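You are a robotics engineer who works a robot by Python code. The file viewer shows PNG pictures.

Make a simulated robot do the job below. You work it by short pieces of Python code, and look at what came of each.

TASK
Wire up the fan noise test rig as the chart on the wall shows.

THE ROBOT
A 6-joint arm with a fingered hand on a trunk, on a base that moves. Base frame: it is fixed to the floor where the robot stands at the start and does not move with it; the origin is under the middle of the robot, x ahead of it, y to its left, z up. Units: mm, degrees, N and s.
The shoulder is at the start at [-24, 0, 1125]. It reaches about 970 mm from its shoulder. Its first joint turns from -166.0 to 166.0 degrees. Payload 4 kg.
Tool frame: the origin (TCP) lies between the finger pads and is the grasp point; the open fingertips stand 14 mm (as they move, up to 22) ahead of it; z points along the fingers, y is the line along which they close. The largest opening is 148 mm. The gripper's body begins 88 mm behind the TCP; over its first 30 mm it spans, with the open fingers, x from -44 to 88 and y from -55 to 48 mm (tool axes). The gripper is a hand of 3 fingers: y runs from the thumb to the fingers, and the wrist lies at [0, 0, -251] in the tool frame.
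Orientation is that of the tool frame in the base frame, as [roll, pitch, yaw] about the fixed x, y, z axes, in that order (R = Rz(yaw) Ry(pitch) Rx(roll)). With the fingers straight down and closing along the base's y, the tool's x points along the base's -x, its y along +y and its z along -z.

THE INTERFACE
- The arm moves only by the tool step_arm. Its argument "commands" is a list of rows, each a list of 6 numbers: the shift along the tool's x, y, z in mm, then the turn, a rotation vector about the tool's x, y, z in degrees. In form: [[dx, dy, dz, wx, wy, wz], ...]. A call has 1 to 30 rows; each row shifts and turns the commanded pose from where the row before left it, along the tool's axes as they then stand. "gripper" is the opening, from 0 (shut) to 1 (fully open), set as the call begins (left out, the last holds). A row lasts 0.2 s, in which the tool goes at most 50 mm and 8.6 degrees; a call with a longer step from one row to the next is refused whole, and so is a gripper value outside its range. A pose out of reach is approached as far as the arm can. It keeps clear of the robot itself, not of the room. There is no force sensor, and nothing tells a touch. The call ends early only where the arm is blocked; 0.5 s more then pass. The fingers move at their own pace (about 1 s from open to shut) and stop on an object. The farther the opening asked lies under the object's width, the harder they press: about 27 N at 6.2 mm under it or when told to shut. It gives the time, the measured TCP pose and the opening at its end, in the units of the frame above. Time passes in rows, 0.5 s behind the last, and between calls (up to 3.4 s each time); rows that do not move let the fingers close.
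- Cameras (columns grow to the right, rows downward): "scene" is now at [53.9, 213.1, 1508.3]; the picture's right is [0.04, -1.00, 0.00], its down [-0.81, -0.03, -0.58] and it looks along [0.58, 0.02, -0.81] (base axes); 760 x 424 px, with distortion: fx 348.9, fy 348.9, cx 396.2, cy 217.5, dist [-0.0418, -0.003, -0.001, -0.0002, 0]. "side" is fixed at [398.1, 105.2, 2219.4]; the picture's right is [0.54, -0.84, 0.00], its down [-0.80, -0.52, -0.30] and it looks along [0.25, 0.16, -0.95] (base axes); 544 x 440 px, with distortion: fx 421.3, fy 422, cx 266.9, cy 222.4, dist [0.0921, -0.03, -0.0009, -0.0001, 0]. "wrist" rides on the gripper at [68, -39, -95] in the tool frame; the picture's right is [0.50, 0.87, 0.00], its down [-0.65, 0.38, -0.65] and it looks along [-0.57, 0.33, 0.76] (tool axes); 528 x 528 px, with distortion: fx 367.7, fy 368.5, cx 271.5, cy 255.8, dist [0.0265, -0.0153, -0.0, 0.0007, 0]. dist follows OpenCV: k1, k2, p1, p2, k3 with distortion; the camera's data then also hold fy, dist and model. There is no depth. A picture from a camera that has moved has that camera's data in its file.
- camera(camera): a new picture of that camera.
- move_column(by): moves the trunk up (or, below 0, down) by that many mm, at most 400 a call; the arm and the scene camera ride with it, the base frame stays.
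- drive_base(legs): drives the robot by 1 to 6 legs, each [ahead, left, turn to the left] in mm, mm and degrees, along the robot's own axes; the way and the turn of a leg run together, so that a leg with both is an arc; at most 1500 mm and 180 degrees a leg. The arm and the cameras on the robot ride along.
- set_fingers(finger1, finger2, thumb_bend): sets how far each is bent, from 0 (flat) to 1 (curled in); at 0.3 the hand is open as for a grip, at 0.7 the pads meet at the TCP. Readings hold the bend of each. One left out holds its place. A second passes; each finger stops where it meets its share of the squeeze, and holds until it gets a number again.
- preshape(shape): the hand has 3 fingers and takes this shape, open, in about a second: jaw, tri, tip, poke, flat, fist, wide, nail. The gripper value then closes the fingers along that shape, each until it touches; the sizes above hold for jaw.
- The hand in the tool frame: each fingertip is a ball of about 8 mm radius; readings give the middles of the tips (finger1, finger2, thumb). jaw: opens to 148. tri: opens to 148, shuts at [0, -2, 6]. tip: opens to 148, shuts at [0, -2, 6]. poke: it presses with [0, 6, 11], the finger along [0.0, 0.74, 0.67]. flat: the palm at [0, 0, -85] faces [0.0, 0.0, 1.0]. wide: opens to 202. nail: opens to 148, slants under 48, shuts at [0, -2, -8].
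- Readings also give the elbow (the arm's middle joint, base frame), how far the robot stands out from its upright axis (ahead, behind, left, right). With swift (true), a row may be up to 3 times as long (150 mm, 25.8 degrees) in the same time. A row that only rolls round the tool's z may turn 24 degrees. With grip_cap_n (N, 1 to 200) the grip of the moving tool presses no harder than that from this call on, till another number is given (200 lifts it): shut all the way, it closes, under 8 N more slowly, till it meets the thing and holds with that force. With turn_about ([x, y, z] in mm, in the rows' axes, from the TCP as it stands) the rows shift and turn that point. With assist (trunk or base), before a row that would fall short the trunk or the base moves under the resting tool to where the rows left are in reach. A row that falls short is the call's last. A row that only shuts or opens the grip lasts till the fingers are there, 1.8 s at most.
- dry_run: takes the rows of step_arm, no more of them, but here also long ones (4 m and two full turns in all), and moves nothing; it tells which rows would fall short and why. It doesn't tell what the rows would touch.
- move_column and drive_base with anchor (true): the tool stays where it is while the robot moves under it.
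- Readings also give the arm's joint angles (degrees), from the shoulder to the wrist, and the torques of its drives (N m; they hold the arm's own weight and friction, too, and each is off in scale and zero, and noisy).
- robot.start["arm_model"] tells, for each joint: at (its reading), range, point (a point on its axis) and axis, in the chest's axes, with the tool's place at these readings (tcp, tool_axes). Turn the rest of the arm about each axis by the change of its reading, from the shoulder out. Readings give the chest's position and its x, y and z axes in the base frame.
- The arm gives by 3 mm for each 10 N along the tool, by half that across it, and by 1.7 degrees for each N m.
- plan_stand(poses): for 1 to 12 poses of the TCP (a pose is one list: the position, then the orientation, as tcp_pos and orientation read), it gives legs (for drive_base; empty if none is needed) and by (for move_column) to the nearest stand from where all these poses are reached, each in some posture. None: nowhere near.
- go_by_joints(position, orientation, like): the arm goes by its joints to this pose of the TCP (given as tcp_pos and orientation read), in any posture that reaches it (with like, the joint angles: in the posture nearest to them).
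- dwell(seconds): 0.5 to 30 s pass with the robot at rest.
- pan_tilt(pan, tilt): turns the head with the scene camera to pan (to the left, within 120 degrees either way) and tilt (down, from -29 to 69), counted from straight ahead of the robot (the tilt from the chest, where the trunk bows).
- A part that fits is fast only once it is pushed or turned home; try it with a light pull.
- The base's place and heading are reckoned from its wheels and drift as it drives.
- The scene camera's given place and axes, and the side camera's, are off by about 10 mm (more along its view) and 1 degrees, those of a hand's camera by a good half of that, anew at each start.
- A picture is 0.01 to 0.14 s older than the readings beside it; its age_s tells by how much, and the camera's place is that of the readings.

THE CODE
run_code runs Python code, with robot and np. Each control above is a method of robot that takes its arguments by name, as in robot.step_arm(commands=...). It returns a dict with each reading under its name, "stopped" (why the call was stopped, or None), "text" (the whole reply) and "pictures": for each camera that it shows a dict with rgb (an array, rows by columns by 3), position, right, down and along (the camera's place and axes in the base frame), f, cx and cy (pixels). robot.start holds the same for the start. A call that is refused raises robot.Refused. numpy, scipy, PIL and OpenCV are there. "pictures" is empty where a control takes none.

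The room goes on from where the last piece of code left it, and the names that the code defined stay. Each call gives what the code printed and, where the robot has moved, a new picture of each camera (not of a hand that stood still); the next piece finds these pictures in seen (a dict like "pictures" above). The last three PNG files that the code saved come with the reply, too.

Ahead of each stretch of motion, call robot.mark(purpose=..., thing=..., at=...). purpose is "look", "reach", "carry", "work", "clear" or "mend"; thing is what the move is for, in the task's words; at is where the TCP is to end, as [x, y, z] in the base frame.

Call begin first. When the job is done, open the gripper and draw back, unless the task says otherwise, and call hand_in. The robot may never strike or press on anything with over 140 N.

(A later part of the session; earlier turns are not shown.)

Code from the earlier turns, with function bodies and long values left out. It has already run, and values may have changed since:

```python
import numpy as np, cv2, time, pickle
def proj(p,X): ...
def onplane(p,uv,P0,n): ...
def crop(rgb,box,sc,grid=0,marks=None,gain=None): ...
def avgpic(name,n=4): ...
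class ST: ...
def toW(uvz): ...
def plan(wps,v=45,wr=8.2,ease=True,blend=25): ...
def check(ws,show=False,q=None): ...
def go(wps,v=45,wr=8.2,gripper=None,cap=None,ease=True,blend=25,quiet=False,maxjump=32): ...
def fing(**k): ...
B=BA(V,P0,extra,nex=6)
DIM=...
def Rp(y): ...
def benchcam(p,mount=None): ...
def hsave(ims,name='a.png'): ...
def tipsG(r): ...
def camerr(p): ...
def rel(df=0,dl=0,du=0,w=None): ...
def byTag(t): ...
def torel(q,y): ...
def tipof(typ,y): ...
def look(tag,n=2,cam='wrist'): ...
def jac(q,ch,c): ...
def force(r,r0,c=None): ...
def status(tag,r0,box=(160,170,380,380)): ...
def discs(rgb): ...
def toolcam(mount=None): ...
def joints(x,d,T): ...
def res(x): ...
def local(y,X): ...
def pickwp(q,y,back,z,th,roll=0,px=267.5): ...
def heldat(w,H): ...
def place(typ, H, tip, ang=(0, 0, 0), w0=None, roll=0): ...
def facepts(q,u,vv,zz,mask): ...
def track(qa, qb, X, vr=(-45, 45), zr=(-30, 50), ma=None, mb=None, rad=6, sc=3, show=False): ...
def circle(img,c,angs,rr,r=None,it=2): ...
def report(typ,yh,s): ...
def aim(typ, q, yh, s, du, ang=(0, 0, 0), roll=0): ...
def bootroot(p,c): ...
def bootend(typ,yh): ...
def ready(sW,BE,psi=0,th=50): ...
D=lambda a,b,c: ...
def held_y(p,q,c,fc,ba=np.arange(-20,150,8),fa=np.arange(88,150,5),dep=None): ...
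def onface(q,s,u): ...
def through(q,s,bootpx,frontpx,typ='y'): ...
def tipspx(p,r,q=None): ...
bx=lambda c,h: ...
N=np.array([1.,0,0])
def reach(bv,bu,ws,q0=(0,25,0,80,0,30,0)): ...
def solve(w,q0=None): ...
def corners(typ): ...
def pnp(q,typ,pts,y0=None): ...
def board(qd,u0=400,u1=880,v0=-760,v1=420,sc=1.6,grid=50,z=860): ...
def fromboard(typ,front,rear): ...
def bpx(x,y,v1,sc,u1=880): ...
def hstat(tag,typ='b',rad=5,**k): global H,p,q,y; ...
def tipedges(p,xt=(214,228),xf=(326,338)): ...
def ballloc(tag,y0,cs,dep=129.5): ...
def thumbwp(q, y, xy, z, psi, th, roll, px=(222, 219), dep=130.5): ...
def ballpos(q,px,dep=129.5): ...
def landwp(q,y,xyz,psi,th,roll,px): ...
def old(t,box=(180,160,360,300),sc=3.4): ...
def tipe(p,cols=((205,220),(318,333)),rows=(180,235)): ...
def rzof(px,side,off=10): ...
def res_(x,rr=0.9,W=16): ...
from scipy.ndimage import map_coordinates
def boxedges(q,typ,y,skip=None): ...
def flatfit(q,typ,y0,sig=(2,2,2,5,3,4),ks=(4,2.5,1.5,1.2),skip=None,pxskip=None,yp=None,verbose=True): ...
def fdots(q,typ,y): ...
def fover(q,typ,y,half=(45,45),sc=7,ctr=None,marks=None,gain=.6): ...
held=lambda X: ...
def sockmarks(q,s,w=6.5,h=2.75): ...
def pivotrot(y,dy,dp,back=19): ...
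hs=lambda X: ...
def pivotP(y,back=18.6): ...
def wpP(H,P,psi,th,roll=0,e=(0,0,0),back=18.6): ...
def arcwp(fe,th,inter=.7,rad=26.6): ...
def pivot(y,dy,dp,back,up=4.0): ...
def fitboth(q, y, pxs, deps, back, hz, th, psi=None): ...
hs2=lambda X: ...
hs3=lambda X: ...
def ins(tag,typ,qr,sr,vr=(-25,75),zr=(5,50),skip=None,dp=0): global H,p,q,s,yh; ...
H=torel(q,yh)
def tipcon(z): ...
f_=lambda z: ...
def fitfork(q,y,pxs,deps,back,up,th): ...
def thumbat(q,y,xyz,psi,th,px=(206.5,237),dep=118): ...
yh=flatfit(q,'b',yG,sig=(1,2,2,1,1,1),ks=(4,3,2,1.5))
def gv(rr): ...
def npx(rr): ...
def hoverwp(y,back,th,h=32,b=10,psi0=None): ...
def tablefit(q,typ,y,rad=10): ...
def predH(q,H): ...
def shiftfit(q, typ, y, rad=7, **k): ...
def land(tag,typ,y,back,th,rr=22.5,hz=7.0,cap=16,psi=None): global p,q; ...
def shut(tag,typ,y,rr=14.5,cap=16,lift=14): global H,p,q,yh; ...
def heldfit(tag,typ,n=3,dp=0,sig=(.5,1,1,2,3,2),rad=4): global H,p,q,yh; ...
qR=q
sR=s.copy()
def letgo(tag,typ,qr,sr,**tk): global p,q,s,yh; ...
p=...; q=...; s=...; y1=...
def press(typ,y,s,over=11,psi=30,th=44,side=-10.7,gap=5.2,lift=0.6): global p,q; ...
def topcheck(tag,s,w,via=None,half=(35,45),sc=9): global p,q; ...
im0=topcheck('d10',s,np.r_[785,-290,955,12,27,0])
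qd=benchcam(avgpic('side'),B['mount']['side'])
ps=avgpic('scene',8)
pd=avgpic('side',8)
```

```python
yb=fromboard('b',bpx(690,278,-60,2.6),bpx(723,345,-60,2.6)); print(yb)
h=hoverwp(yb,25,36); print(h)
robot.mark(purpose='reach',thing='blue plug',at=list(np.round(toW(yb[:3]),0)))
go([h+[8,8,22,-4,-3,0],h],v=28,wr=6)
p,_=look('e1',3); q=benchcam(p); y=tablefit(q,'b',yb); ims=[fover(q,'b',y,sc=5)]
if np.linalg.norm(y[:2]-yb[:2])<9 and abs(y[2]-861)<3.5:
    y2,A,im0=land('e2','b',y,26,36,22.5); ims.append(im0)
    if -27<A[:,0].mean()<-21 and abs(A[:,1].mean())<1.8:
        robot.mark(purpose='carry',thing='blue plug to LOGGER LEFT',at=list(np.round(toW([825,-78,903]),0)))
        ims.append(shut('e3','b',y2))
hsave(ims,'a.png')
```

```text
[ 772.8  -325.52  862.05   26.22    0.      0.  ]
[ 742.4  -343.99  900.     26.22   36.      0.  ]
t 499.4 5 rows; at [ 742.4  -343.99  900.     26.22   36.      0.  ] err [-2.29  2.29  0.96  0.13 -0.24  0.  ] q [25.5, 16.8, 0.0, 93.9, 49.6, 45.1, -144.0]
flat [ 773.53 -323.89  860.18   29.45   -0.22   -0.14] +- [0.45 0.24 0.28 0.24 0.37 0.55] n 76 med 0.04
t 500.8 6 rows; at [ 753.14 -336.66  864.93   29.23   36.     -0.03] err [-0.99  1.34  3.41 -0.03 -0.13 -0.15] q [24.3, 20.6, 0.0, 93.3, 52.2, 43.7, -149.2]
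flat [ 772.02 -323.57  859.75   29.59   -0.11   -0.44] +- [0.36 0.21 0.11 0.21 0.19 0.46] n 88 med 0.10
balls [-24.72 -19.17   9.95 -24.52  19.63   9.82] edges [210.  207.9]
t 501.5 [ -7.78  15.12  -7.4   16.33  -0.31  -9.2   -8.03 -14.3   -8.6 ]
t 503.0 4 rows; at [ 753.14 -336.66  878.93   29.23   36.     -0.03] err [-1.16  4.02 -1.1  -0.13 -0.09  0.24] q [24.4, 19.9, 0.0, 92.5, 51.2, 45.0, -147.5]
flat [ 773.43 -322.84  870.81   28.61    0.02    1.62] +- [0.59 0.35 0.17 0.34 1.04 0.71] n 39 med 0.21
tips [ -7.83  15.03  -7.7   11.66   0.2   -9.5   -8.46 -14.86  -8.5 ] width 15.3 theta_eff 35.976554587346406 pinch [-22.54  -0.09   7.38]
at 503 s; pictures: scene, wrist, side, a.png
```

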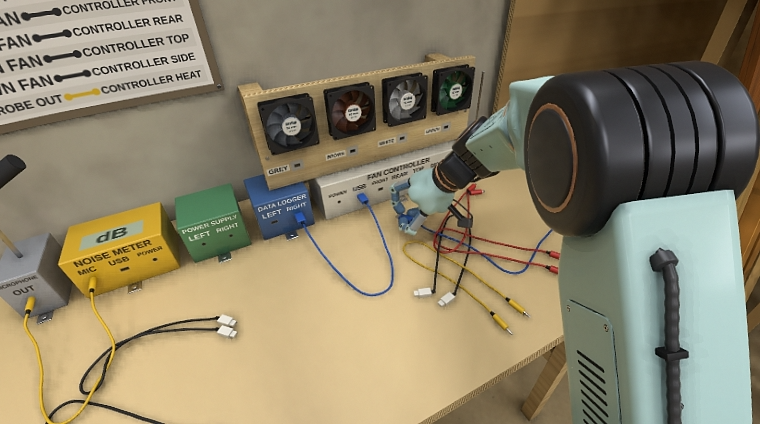

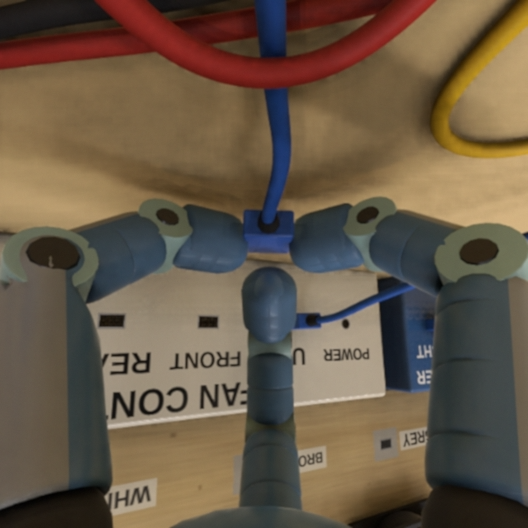

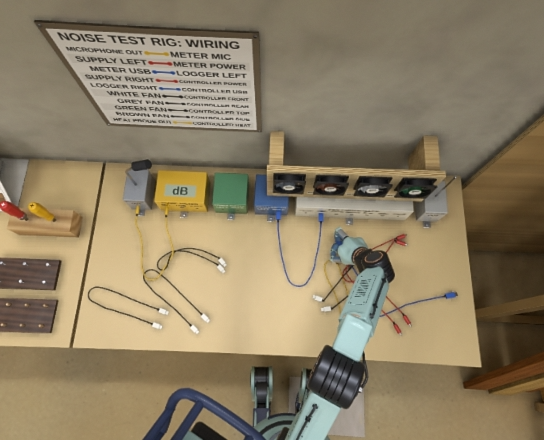

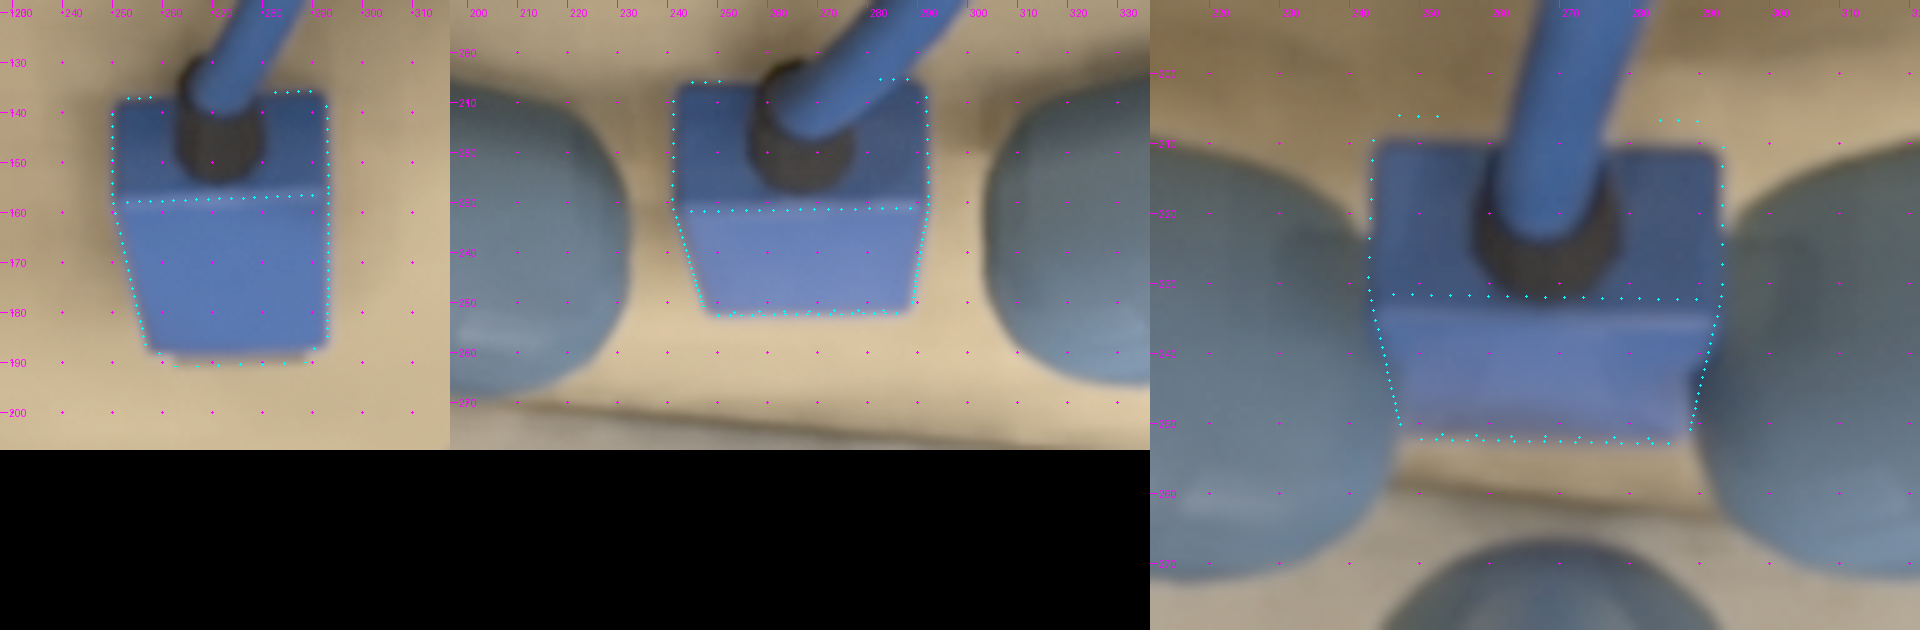

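```python
def heldfit(tag,typ,n=3,dps=(0,),sig=(.5,1,1,2,3,2),rad=4,look_=True):
    global p,q,yh,H
    if look_: p,_=look(tag,n); q=benchcam(p)
    L=DIM[typ]['L']; yp=predH(q,H); f2=ST.r['bend'][1]>.85; best=None
    sk=lambda X:-L+1.6<X[0]<-3; pk=lambda U:(np.hypot(U[:,0]-266,U[:,1]-301)<44)&f2
    for dp in dps:
        y1=shiftfit(q,typ,pivot(yp,0,dp,L-5),rad=rad,sig=sig,ks=(3,2,1.5,1.2),skip=sk,pxskip=pk,verbose=False); sc=edgescore2(q,typ,y1,sk,pk)
        if best is None or sc>best[0]: best=(sc,y1)
    yh=best[1]; H=torel(q,yh)
    print('held',yh,'score %.1f'%best[0],'tips',tipsG(ST.r).ravel(),'theta_eff %.1f'%(ST.w[4]-yh[4]),'slip',yh[:3]-yp[:3])
def edgescore2(q,typ,y,skip=None,pk=None):
    f=cv2.GaussianBlur(q['rgb'].astype(np.float32)**.8,(0,0),.6); E=boxedges(q,typ,y,skip); X=np.array([e[0] for e in E]); T=np.array([e[1] for e in E]); K=np.array([e[2] for e in E]); R=Rp(y)
    U=proj(q,X@R.T+y[:3]); t=proj(q,(X+T*.5)@R.T+y[:3])-U; t/=np.linalg.norm(t,axis=1)[:,None]; n=np.c_[-t[:,1],t[:,0]]
    V=[np.stack([map_coordinates(f[...,c],[G[:,1],G[:,0]],order=1) for c in range(3)],-1) for G in (U-n,U,U+n)]
    S=np.where(K==1,np.clip(2*V[1].sum(1)-V[0].sum(1)-V[2].sum(1),0,None),np.linalg.norm(V[2]-V[0],axis=1))
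    ok=np.ones(len(S),bool) if pk is None else ~pk(U)
    return np.sqrt(S[ok]).mean()*10
heldfit('','b',dps=(-3,0,3),look_=False)
s0=np.array([856.3,-78.6,897.0])
w=aim('b',q,yh,s0+[0,0,-2],-24,ang=(0,1,0)); print(w)
wps=[[765,-305,905,38,36,0],[775,-250,918,38,36,0],[785,-140,918,20,36,0],w+[-5,0,8,0,0,0],w]; print(check(plan(wps,v=[16,24,26,20,10],wr=5))[:2])
go(wps,v=[16,24,26,20,10],wr=5)
heldfit('e4','b',dps=(-3,0,3,6,10),rad=6)
fover(q,'b',yh,(70,60),7,ctr=(267,245),marks=sockmarks(q,s0)).save('a.png')
```

```text
held [ 773.5  -322.74  870.7    28.79   -2.32    2.13] score 33.0 tips [ -7.83  15.03  -7.7   11.66   0.2   -9.5   -8.46 -14.86  -8.5 ] theta_eff 38.3 slip [ 0.07  0.1  -0.11]
[800.53 -81.1  901.94   0.33  39.41  -2.06]
(np.float64(7.505913397616424e-12), np.float64(22.183732981014547))
t 506.5 16 rows; at [800.53 -81.1  901.94   0.33  39.41  -2.06] err [-2.12  4.59  0.98  0.07 -0.12 -0.05] q [-15.1, 16.0, 0.0, 95.4, -35.8, 21.5, -19.3]
held [825.59 -77.09 895.48   1.88   5.67  -0.55] score 26.0 tips [ -7.83  15.03  -7.7   10.05   1.01  -9.2   -8.46 -14.86  -8.5 ] theta_eff 33.7 slip [0.16 0.21 1.  ]
at 507 s; pictures: scene, wrist, side, a.png
```

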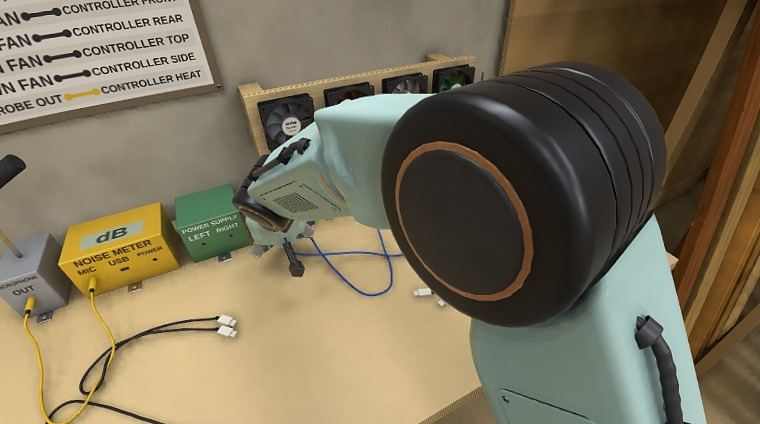

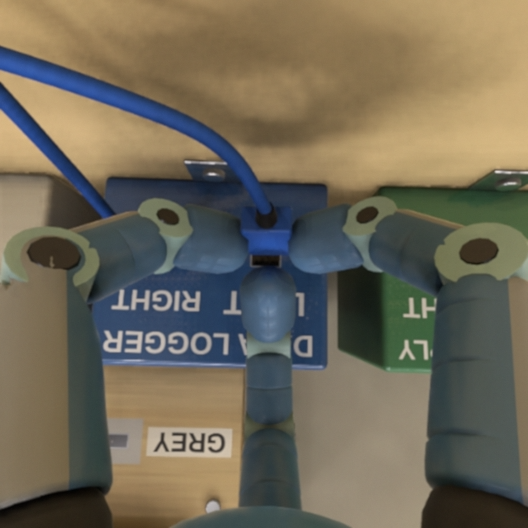

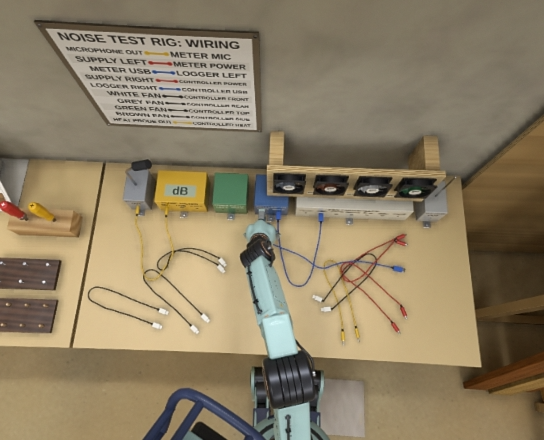

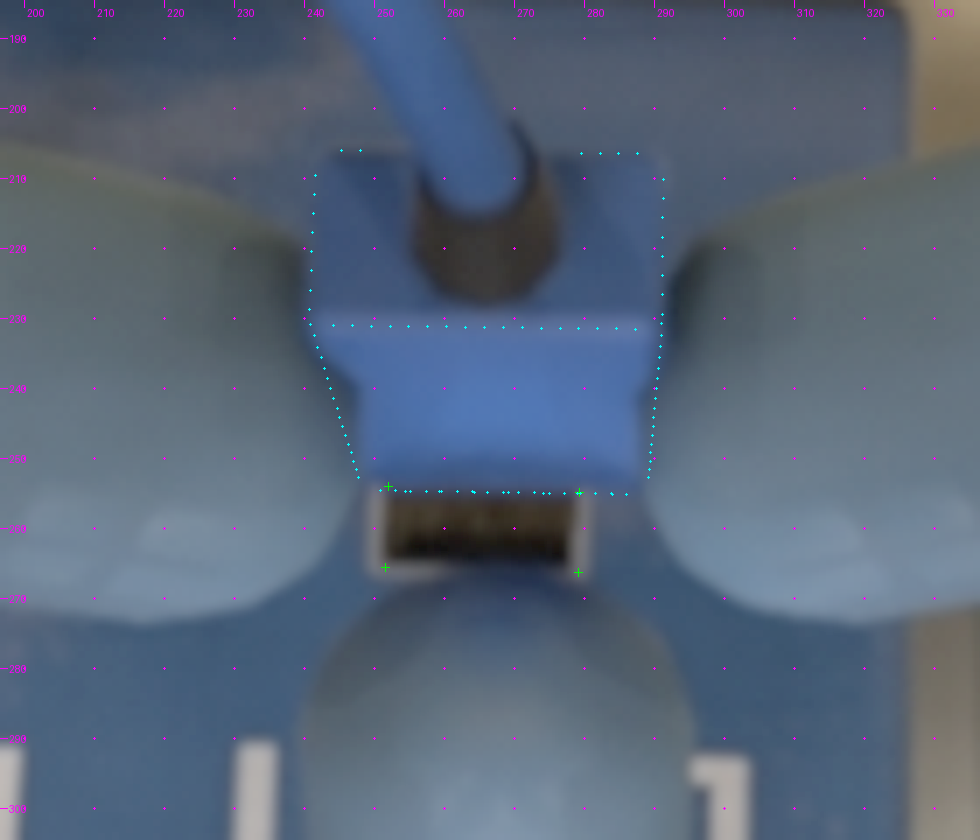

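```python
def stage1(tag,typ,pit,TK,depth=3.8,du=-2.5,curl=True,tol=1.3):
    global s
    if curl: fing(finger2=1.0)
    w=aim(typ,q,yh,sR,du,ang=(-.6,pit,0)); print('approach',w)
    go([rel(-7,0,0,w),w],v=[7,3.5],wr=3,cap=200)
    heldfit(tag+'a',typ,dps=(0,2.5)); s=track(qR,q,sR,**TK); e=tipof(typ,yh)-s; print('tip-socket',e)
    ims=[fover(q,typ,yh,(50,45),7,ctr=(267,240),marks=sockmarks(q,s,*SW[typ]))]
    if np.abs(e[1:]).max()<tol*2 and e[0]<-.8:
        if np.abs(e[1:]).max()>tol:
            go([ST.w+[0,-e[1],-e[2],0,0,0]],v=2)
            heldfit(tag+'b',typ); s=track(qR,q,sR,**TK); e=tipof(typ,yh)-s; print('tip-socket',e)
        if np.abs(e[1:]).max()<tol:
            r0=ST.r; w0=ST.w.copy(); robot.mark(purpose='work',thing='plug into its socket',at=list(np.round(toW(w0[:3]+[6,0,0]),0)))
            go([w0+[.3,-e[1],-e[2],0,0,0],w0+[depth-e[0],-e[1],-e[2],0,0,0]],v=2.2,blend=1)
            heldfit(tag+'c',typ,sig=(1.5,1,1,2,3,2)); s=track(qR,q,sR,**TK); print('IN tip-socket',tipof(typ,yh)-s,force(ST.r,r0)[0])
            ims.append(fover(q,typ,yh,(50,45),7,ctr=(267,240),marks=sockmarks(q,s,*SW[typ])))
    return ims
SW={'b':(6.5,2.75)}
sR=onplane(q,[(264.7,265.1)],s0,N)[0]-[0,0,2.75]; qR=q; print(sR)
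TK=dict(vr=(-75,25),zr=(5,50))
hsave(stage1('e5','b',4,TK),'a.png')
```

```text
[856.3  -78.89 896.62]
bend [0.71, 0.86, 0.59] tips [ -8.99  15.23  -8.1   -7.34   0.08 -23.9   -8.04 -13.72  -8.2 ] gap 13.0 
approach [821.06 -81.98 903.19  -2.06  37.7   -1.71]
t 509.9 6 rows; at [821.06 -81.98 903.19  -2.06  37.7   -1.71] err [-1.9   2.41  2.02  0.08 -0.01  0.13] q [-14.6, 19.2, 0.0, 88.6, -30.0, 26.2, -23.5]
held [844.52 -79.01 898.93   0.94   5.64  -1.32] score 28.6 tips [ -8.12  13.93  -8.5  -20.84  -0.09 -45.3   -8.04 -13.72  -8.2 ] theta_eff 32.1 slip [-0.82  0.86  0.8 ]
track [0.32 1.27] ncc 0.98 area 1510
tip-socket [-3.92 -0.31  1.82]
t 510.7 2 rows; at [821.06 -81.67 901.37  -2.06  37.7   -1.71] err [-1.47  2.48  0.85 -0.13 -0.1  -0.01] q [-14.6, 19.4, 0.0, 88.9, -30.4, 25.9, -23.1]
held [844.27 -81.12 894.94   0.99   5.79  -0.06] score 28.7 tips [ -8.12  13.93  -8.5  -20.84  -0.09 -45.3   -8.04 -13.72  -8.2 ] theta_eff 31.9 slip [ 0.05 -0.05 -0.08]
track [-1.88 -0.34] ncc 0.98 area 1612
tip-socket [-4.17 -0.22 -0.54]
t 512.0 6 rows; at [829.02 -81.45 901.91  -2.06  37.7   -1.71] err [-2.49  2.75  0.89 -0.02 -0.01  0.13] q [-14.5, 20.3, 0.0, 87.0, -29.3, 26.7, -24.5]
held [847.89 -81.01 896.39  -2.55   4.89   1.26] score 33.0 tips [ -8.12  13.93  -8.5  -20.84  -0.09 -45.3   -8.95 -14.7   -8.2 ] theta_eff 32.8 slip [-2.6  -1.91 -0.27]
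track [-0.35  0.43] ncc 0.97 area 1460
IN tip-socket [-0.54 -2.12  0.01] [1.13 0.16 0.44]
at 512 s; pictures: scene, wrist, side, a.png
```

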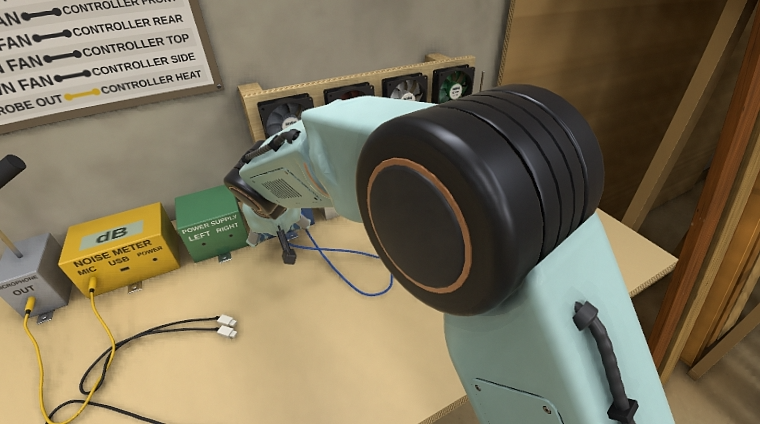

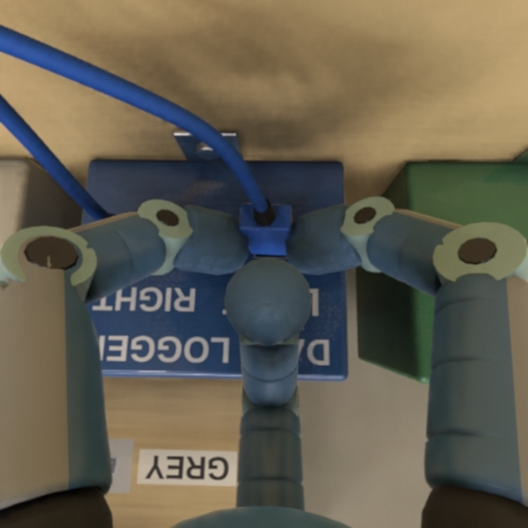

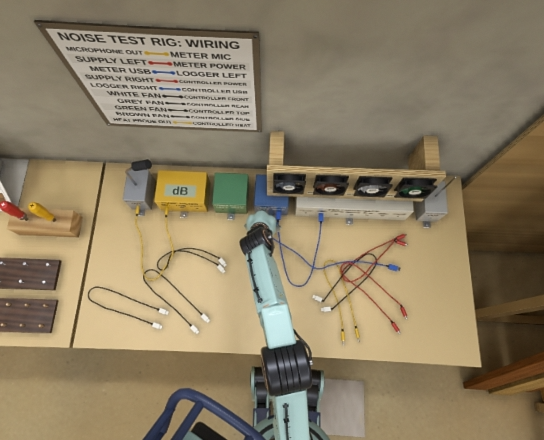

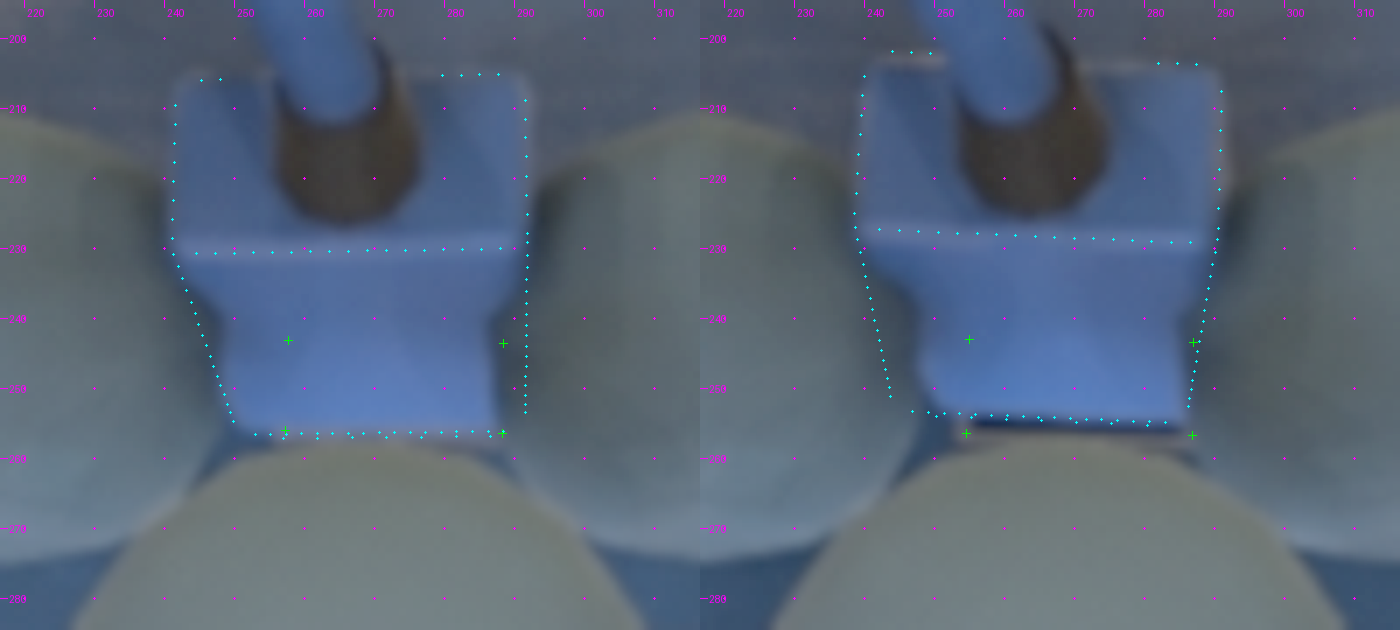

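```python
import inspect
from PIL import Image
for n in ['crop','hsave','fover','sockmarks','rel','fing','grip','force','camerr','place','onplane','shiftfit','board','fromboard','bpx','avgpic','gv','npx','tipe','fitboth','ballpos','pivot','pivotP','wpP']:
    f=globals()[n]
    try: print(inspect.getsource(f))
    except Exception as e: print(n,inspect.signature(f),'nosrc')
print(DIM,SW)
p,_=look('e5x',4); q=benchcam(p)
Image.fromarray(p['rgb']).resize((1056,1056),Image.LANCZOS).save('a.png')
im=crop(p['rgb'],(225,205,315,295),11,grid=10,gain=.7); 
(im if isinstance(im,Image.Image) else Image.fromarray(im)).save('b.png')
```

```text
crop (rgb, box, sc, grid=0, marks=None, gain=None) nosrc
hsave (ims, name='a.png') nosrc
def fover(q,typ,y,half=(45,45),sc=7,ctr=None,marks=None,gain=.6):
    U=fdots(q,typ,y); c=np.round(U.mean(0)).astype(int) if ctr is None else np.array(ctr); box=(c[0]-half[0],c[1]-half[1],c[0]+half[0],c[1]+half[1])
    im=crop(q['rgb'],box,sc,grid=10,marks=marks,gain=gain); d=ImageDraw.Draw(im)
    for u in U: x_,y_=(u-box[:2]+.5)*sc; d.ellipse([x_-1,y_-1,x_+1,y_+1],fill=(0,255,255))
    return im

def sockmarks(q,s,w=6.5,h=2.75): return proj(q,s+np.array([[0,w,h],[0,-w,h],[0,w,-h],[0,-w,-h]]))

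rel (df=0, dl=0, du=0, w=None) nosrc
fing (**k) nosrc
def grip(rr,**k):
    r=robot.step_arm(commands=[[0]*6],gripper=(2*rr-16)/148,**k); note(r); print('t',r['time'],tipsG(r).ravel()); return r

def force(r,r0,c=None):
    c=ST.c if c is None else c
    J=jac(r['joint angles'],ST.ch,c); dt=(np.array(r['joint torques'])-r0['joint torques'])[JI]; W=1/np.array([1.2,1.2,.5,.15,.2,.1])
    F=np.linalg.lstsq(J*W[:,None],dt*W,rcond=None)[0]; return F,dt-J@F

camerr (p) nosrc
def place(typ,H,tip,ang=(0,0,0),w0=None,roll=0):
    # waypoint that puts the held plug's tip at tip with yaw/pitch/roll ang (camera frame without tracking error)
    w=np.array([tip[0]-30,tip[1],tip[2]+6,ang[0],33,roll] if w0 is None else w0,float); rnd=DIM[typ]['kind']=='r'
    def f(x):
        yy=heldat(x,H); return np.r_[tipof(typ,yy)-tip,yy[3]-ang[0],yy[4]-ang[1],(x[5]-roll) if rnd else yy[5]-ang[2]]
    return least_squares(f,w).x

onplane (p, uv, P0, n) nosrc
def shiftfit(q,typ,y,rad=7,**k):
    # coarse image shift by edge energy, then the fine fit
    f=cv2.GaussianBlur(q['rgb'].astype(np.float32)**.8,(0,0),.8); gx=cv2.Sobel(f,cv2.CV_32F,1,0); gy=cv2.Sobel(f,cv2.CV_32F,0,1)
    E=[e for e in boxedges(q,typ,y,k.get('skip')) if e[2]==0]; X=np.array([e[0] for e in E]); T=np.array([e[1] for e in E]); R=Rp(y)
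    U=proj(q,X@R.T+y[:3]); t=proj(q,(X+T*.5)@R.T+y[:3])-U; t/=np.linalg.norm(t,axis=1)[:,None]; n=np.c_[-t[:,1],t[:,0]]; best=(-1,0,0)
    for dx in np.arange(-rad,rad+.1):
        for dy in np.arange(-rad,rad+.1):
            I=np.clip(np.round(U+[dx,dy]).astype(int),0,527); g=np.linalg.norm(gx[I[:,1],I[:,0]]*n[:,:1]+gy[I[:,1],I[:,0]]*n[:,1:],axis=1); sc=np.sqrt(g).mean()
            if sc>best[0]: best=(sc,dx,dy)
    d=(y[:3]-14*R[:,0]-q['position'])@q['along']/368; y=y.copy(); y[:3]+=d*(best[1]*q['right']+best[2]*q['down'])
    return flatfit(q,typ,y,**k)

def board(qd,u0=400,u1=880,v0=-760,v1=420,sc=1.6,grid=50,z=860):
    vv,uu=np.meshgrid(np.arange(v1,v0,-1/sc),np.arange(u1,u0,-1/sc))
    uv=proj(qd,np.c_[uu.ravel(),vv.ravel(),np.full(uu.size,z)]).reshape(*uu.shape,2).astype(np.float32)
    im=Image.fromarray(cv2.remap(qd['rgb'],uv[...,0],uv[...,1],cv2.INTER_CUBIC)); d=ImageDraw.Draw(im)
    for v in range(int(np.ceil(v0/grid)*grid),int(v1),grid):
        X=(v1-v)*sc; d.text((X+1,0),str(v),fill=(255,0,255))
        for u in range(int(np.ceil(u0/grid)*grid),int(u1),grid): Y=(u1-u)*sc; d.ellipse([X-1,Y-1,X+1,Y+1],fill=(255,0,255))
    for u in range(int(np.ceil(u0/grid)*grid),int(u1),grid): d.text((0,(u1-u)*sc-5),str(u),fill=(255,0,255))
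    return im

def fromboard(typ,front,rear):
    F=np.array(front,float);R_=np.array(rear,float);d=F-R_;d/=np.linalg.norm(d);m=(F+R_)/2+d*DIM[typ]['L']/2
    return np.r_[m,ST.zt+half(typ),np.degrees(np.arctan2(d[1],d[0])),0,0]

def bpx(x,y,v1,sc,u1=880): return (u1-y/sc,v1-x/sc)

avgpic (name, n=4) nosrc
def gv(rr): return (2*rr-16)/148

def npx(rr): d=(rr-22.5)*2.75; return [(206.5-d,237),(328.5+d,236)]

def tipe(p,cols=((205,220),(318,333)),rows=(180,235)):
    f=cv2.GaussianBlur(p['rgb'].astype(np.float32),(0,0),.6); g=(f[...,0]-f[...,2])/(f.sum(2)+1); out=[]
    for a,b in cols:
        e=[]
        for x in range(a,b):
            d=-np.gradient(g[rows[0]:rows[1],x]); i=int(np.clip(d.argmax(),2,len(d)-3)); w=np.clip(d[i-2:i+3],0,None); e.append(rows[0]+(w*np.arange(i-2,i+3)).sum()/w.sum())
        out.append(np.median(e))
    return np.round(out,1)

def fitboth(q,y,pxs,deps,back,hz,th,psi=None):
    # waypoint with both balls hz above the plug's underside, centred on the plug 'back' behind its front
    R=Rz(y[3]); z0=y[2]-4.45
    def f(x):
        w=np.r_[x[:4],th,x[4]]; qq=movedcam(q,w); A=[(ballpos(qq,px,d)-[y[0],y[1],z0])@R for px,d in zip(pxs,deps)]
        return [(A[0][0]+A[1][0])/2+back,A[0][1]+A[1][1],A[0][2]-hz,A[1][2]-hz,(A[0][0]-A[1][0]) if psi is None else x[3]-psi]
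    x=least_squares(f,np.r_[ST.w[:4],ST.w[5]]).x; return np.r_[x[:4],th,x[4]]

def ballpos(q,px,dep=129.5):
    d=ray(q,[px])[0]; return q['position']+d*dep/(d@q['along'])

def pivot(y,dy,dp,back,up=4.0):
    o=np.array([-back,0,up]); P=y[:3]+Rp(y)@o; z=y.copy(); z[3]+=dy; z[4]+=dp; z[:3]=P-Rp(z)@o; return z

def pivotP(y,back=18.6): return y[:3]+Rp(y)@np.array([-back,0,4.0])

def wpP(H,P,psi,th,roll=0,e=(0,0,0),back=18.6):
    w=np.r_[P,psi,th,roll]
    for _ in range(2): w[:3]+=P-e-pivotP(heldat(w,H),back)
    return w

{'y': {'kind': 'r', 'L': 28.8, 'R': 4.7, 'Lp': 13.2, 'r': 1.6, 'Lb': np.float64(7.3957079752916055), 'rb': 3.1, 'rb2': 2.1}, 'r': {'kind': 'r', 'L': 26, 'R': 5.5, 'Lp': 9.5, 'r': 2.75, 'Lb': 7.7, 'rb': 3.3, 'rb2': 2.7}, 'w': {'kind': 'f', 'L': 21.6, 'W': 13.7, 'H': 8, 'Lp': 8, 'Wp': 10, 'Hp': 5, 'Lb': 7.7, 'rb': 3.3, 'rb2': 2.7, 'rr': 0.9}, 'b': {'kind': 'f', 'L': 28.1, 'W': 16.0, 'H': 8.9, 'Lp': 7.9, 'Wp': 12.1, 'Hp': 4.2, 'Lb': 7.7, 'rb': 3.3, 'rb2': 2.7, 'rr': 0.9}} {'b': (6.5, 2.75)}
at 512 s; pictures: a.png, b.png
```

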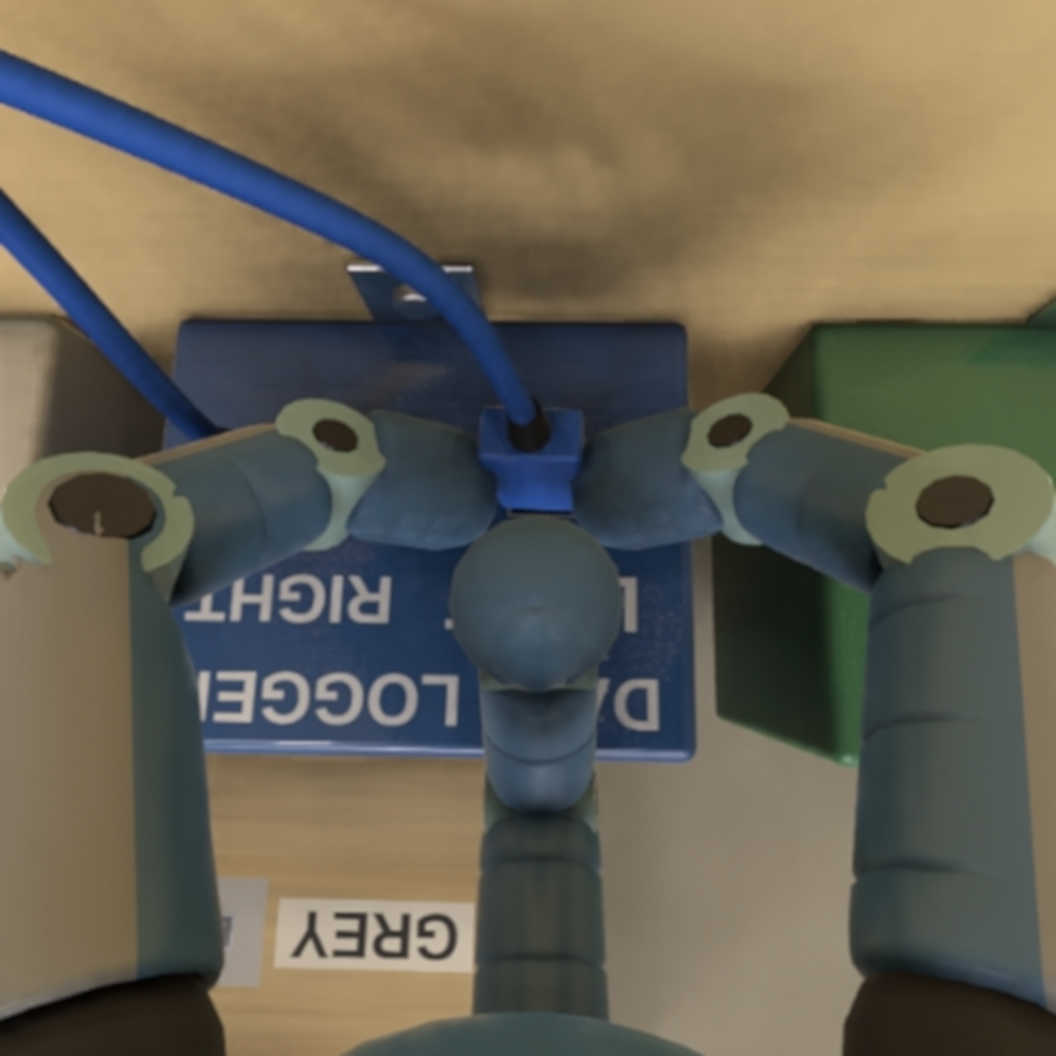

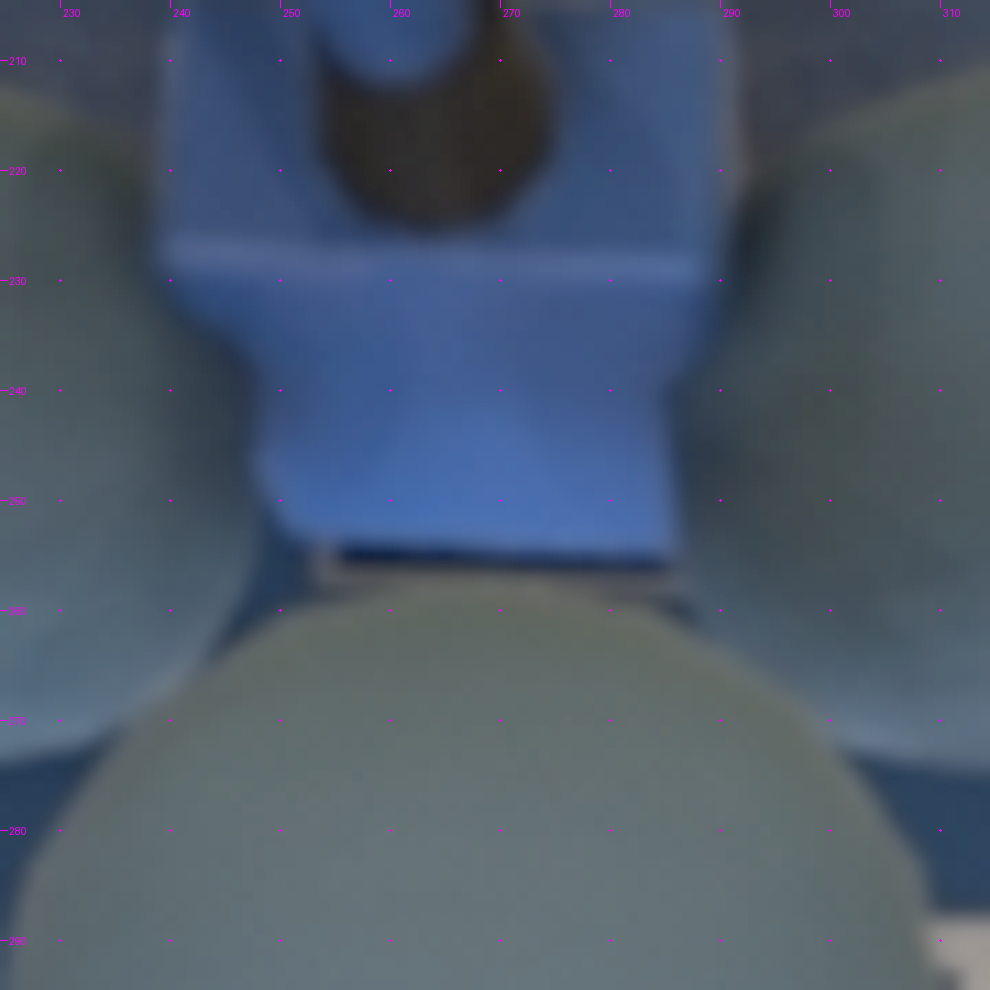

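```python
robot.mark(purpose='mend',thing='blue plug to LOGGER LEFT',at=list(np.round(toW(ST.w[:3]+[-3,1.4,0]),0)))
w0=ST.w.copy()
go([w0+[-3,0,0,0,0,0],w0+[-3.2,1.4,0,0,0,0]],v=2,blend=1)
heldfit('e5d','b',n=4,sig=(1.5,1,1,2,3,2)); s=track(qR,q,sR,**TK); print('tip-socket',tipof('b',yh)-s, proj(q,s[None]),proj(q,tipof('b',yh)[None]))
hsave([fover(q,'b',yh,(45,45),10,ctr=(267,240),marks=sockmarks(q,s,*SW['b'])),crop(p['rgb'],(222,195,312,285),10,grid=10,gain=.7)])
```

```text
t 512.9 4 rows; at [825.82 -80.05 901.91  -2.06  37.7   -1.71] err [-0.1   2.53  1.79 -0.02 -0.01  0.13] q [-14.6, 20.0, 0.0, 87.5, -29.7, 26.5, -23.9]
held [846.47 -80.6  896.36  -3.34   4.97   3.84] score 33.5 tips [ -8.12  13.93  -8.5  -20.84  -0.09 -45.3   -8.95 -14.7   -8.2 ] theta_eff 32.7 slip [-0.47  0.08  0.1 ]
track [-0.73  0.18] ncc 0.97 area 1466
tip-socket [-1.98 -1.44  0.25] [[269.18 250.07]] [[265.38 249.6 ]]
at 513 s; pictures: scene, wrist, side, a.png
```

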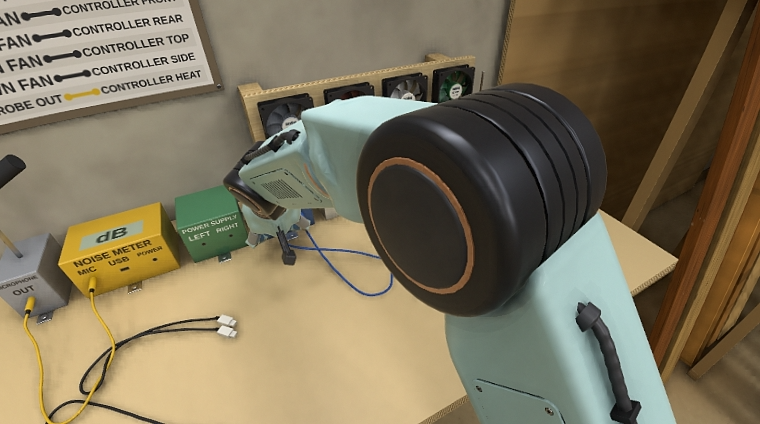

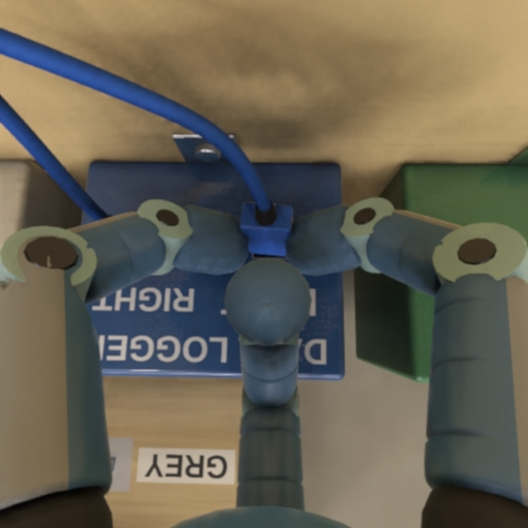

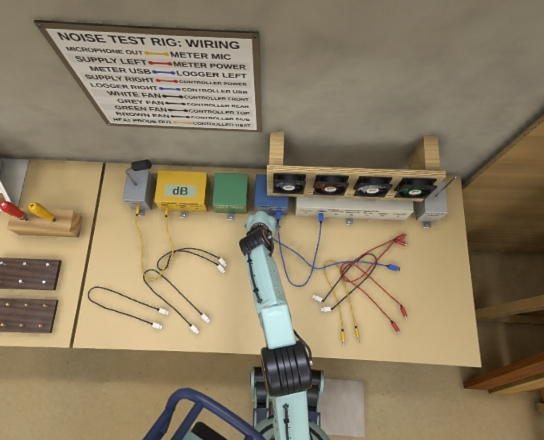

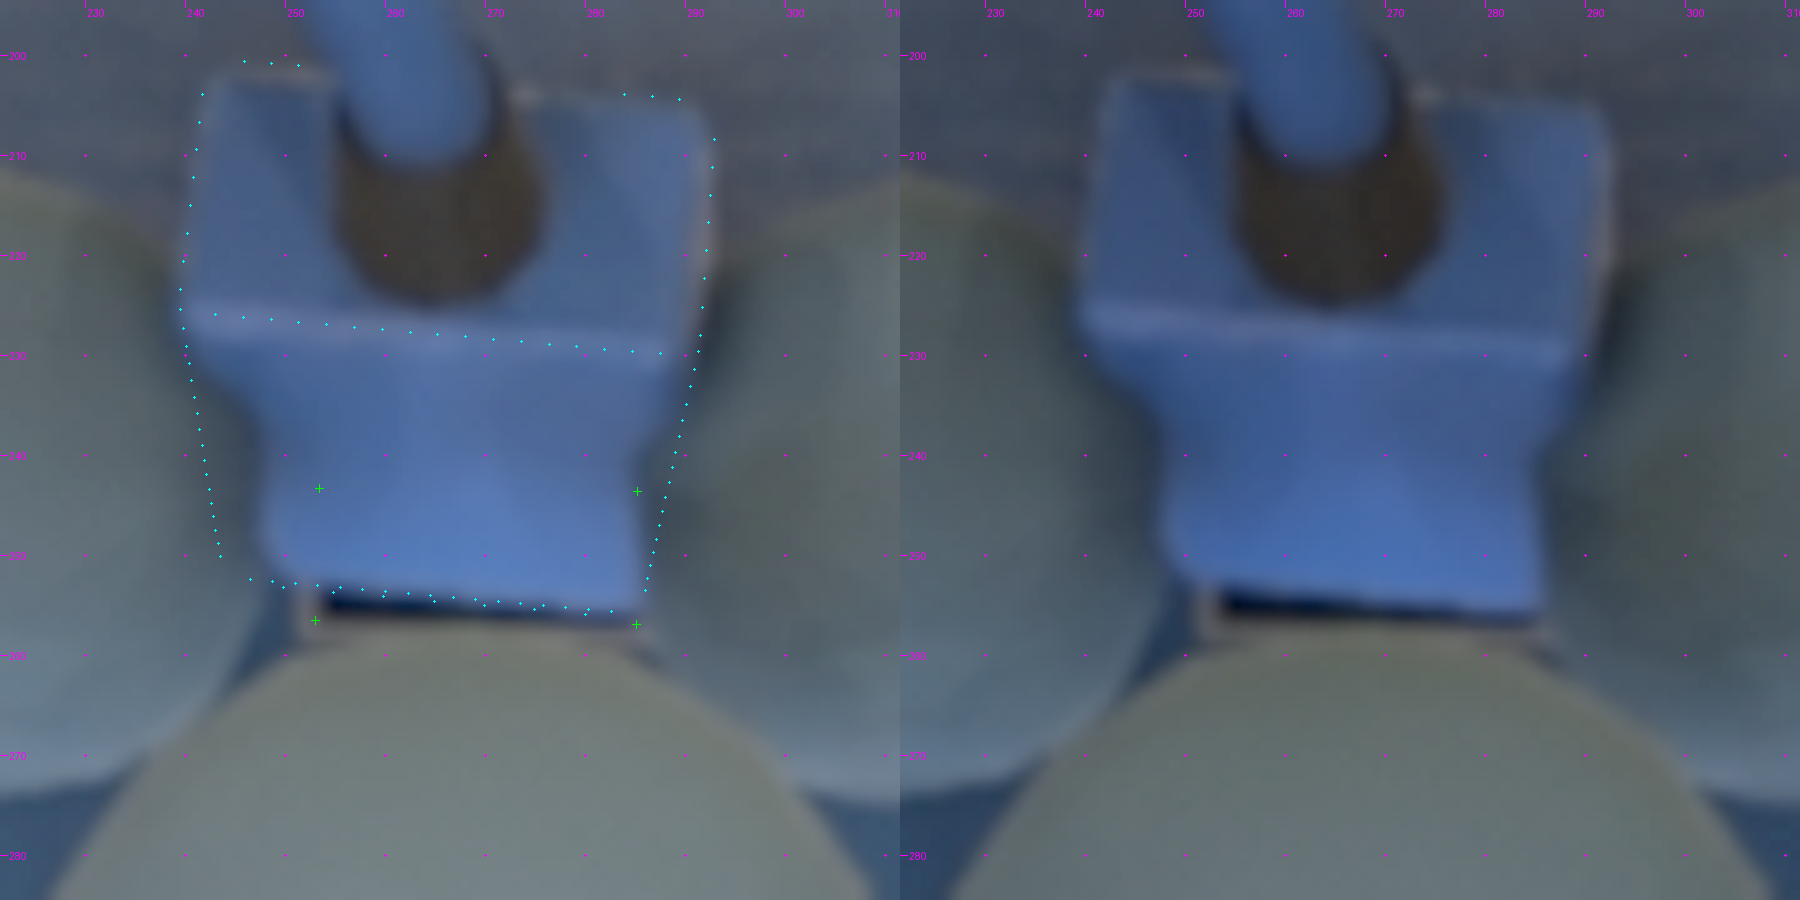

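```python
import inspect
ims=[crop(byTag(t)['pics']['wrist']['rgb'],(232,190,302,280),9,grid=10,gain=.7) for t in ['e3','e4','e5a']]
hsave(ims,'a.png')
ims=[crop(byTag(t)['pics']['wrist']['rgb'],(232,190,302,280),9,grid=10,gain=.7) for t in ['e5b','e5c','e5d']]
hsave(ims,'b.png')
for t in ['e3','e4','e5a','e5b','e5c','e5d']:
    L=byTag(t); print(t,L['w'],tipsG(L['r']).ravel(), L['r']['joint torques'])
```

```text
e3 [ 753.14 -336.66  878.93   29.23   36.     -0.03] [ -7.83  15.03  -7.7   11.66   0.2   -9.5   -8.46 -14.86  -8.5 ] [1.34, -18.41, 0.94, -7.54, 0.56, -0.13, -0.03]
e4 [800.53 -81.1  901.94   0.33  39.41  -2.06] [ -7.83  15.03  -7.7   10.05   1.01  -9.2   -8.46 -14.86  -8.5 ] [-0.56, -18.9, 0.8, -7.23, 0.06, -0.79, -0.08]
e5a [821.06 -81.98 903.19  -2.06  37.7   -1.71] [ -8.12  13.93  -8.5  -20.84  -0.09 -45.3   -8.04 -13.72  -8.2 ] [-0.6, -19.23, 0.59, -7.45, -0.04, -0.82, -0.04]
e5b [821.06 -81.67 901.37  -2.06  37.7   -1.71] [ -8.12  13.93  -8.5  -20.84  -0.09 -45.3   -8.04 -13.72  -8.2 ] [-0.62, -19.22, 0.81, -7.57, -0.09, -0.79, -0.04]
e5c [829.02 -81.45 901.91  -2.06  37.7   -1.71] [ -8.12  13.93  -8.5  -20.84  -0.09 -45.3   -8.95 -14.7   -8.2 ] [-0.57, -19.47, 0.62, -8.21, -0.13, -1.04, -0.06]
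e5d [825.82 -80.05 901.91  -2.06  37.7   -1.71] [ -8.12  13.93  -8.5  -20.84  -0.09 -45.3   -8.95 -14.7   -8.2 ] [-0.62, -20.09, 0.7, -7.78, 0.09, -0.67, -0.05]
at 513 s; pictures: a.png, b.png
```

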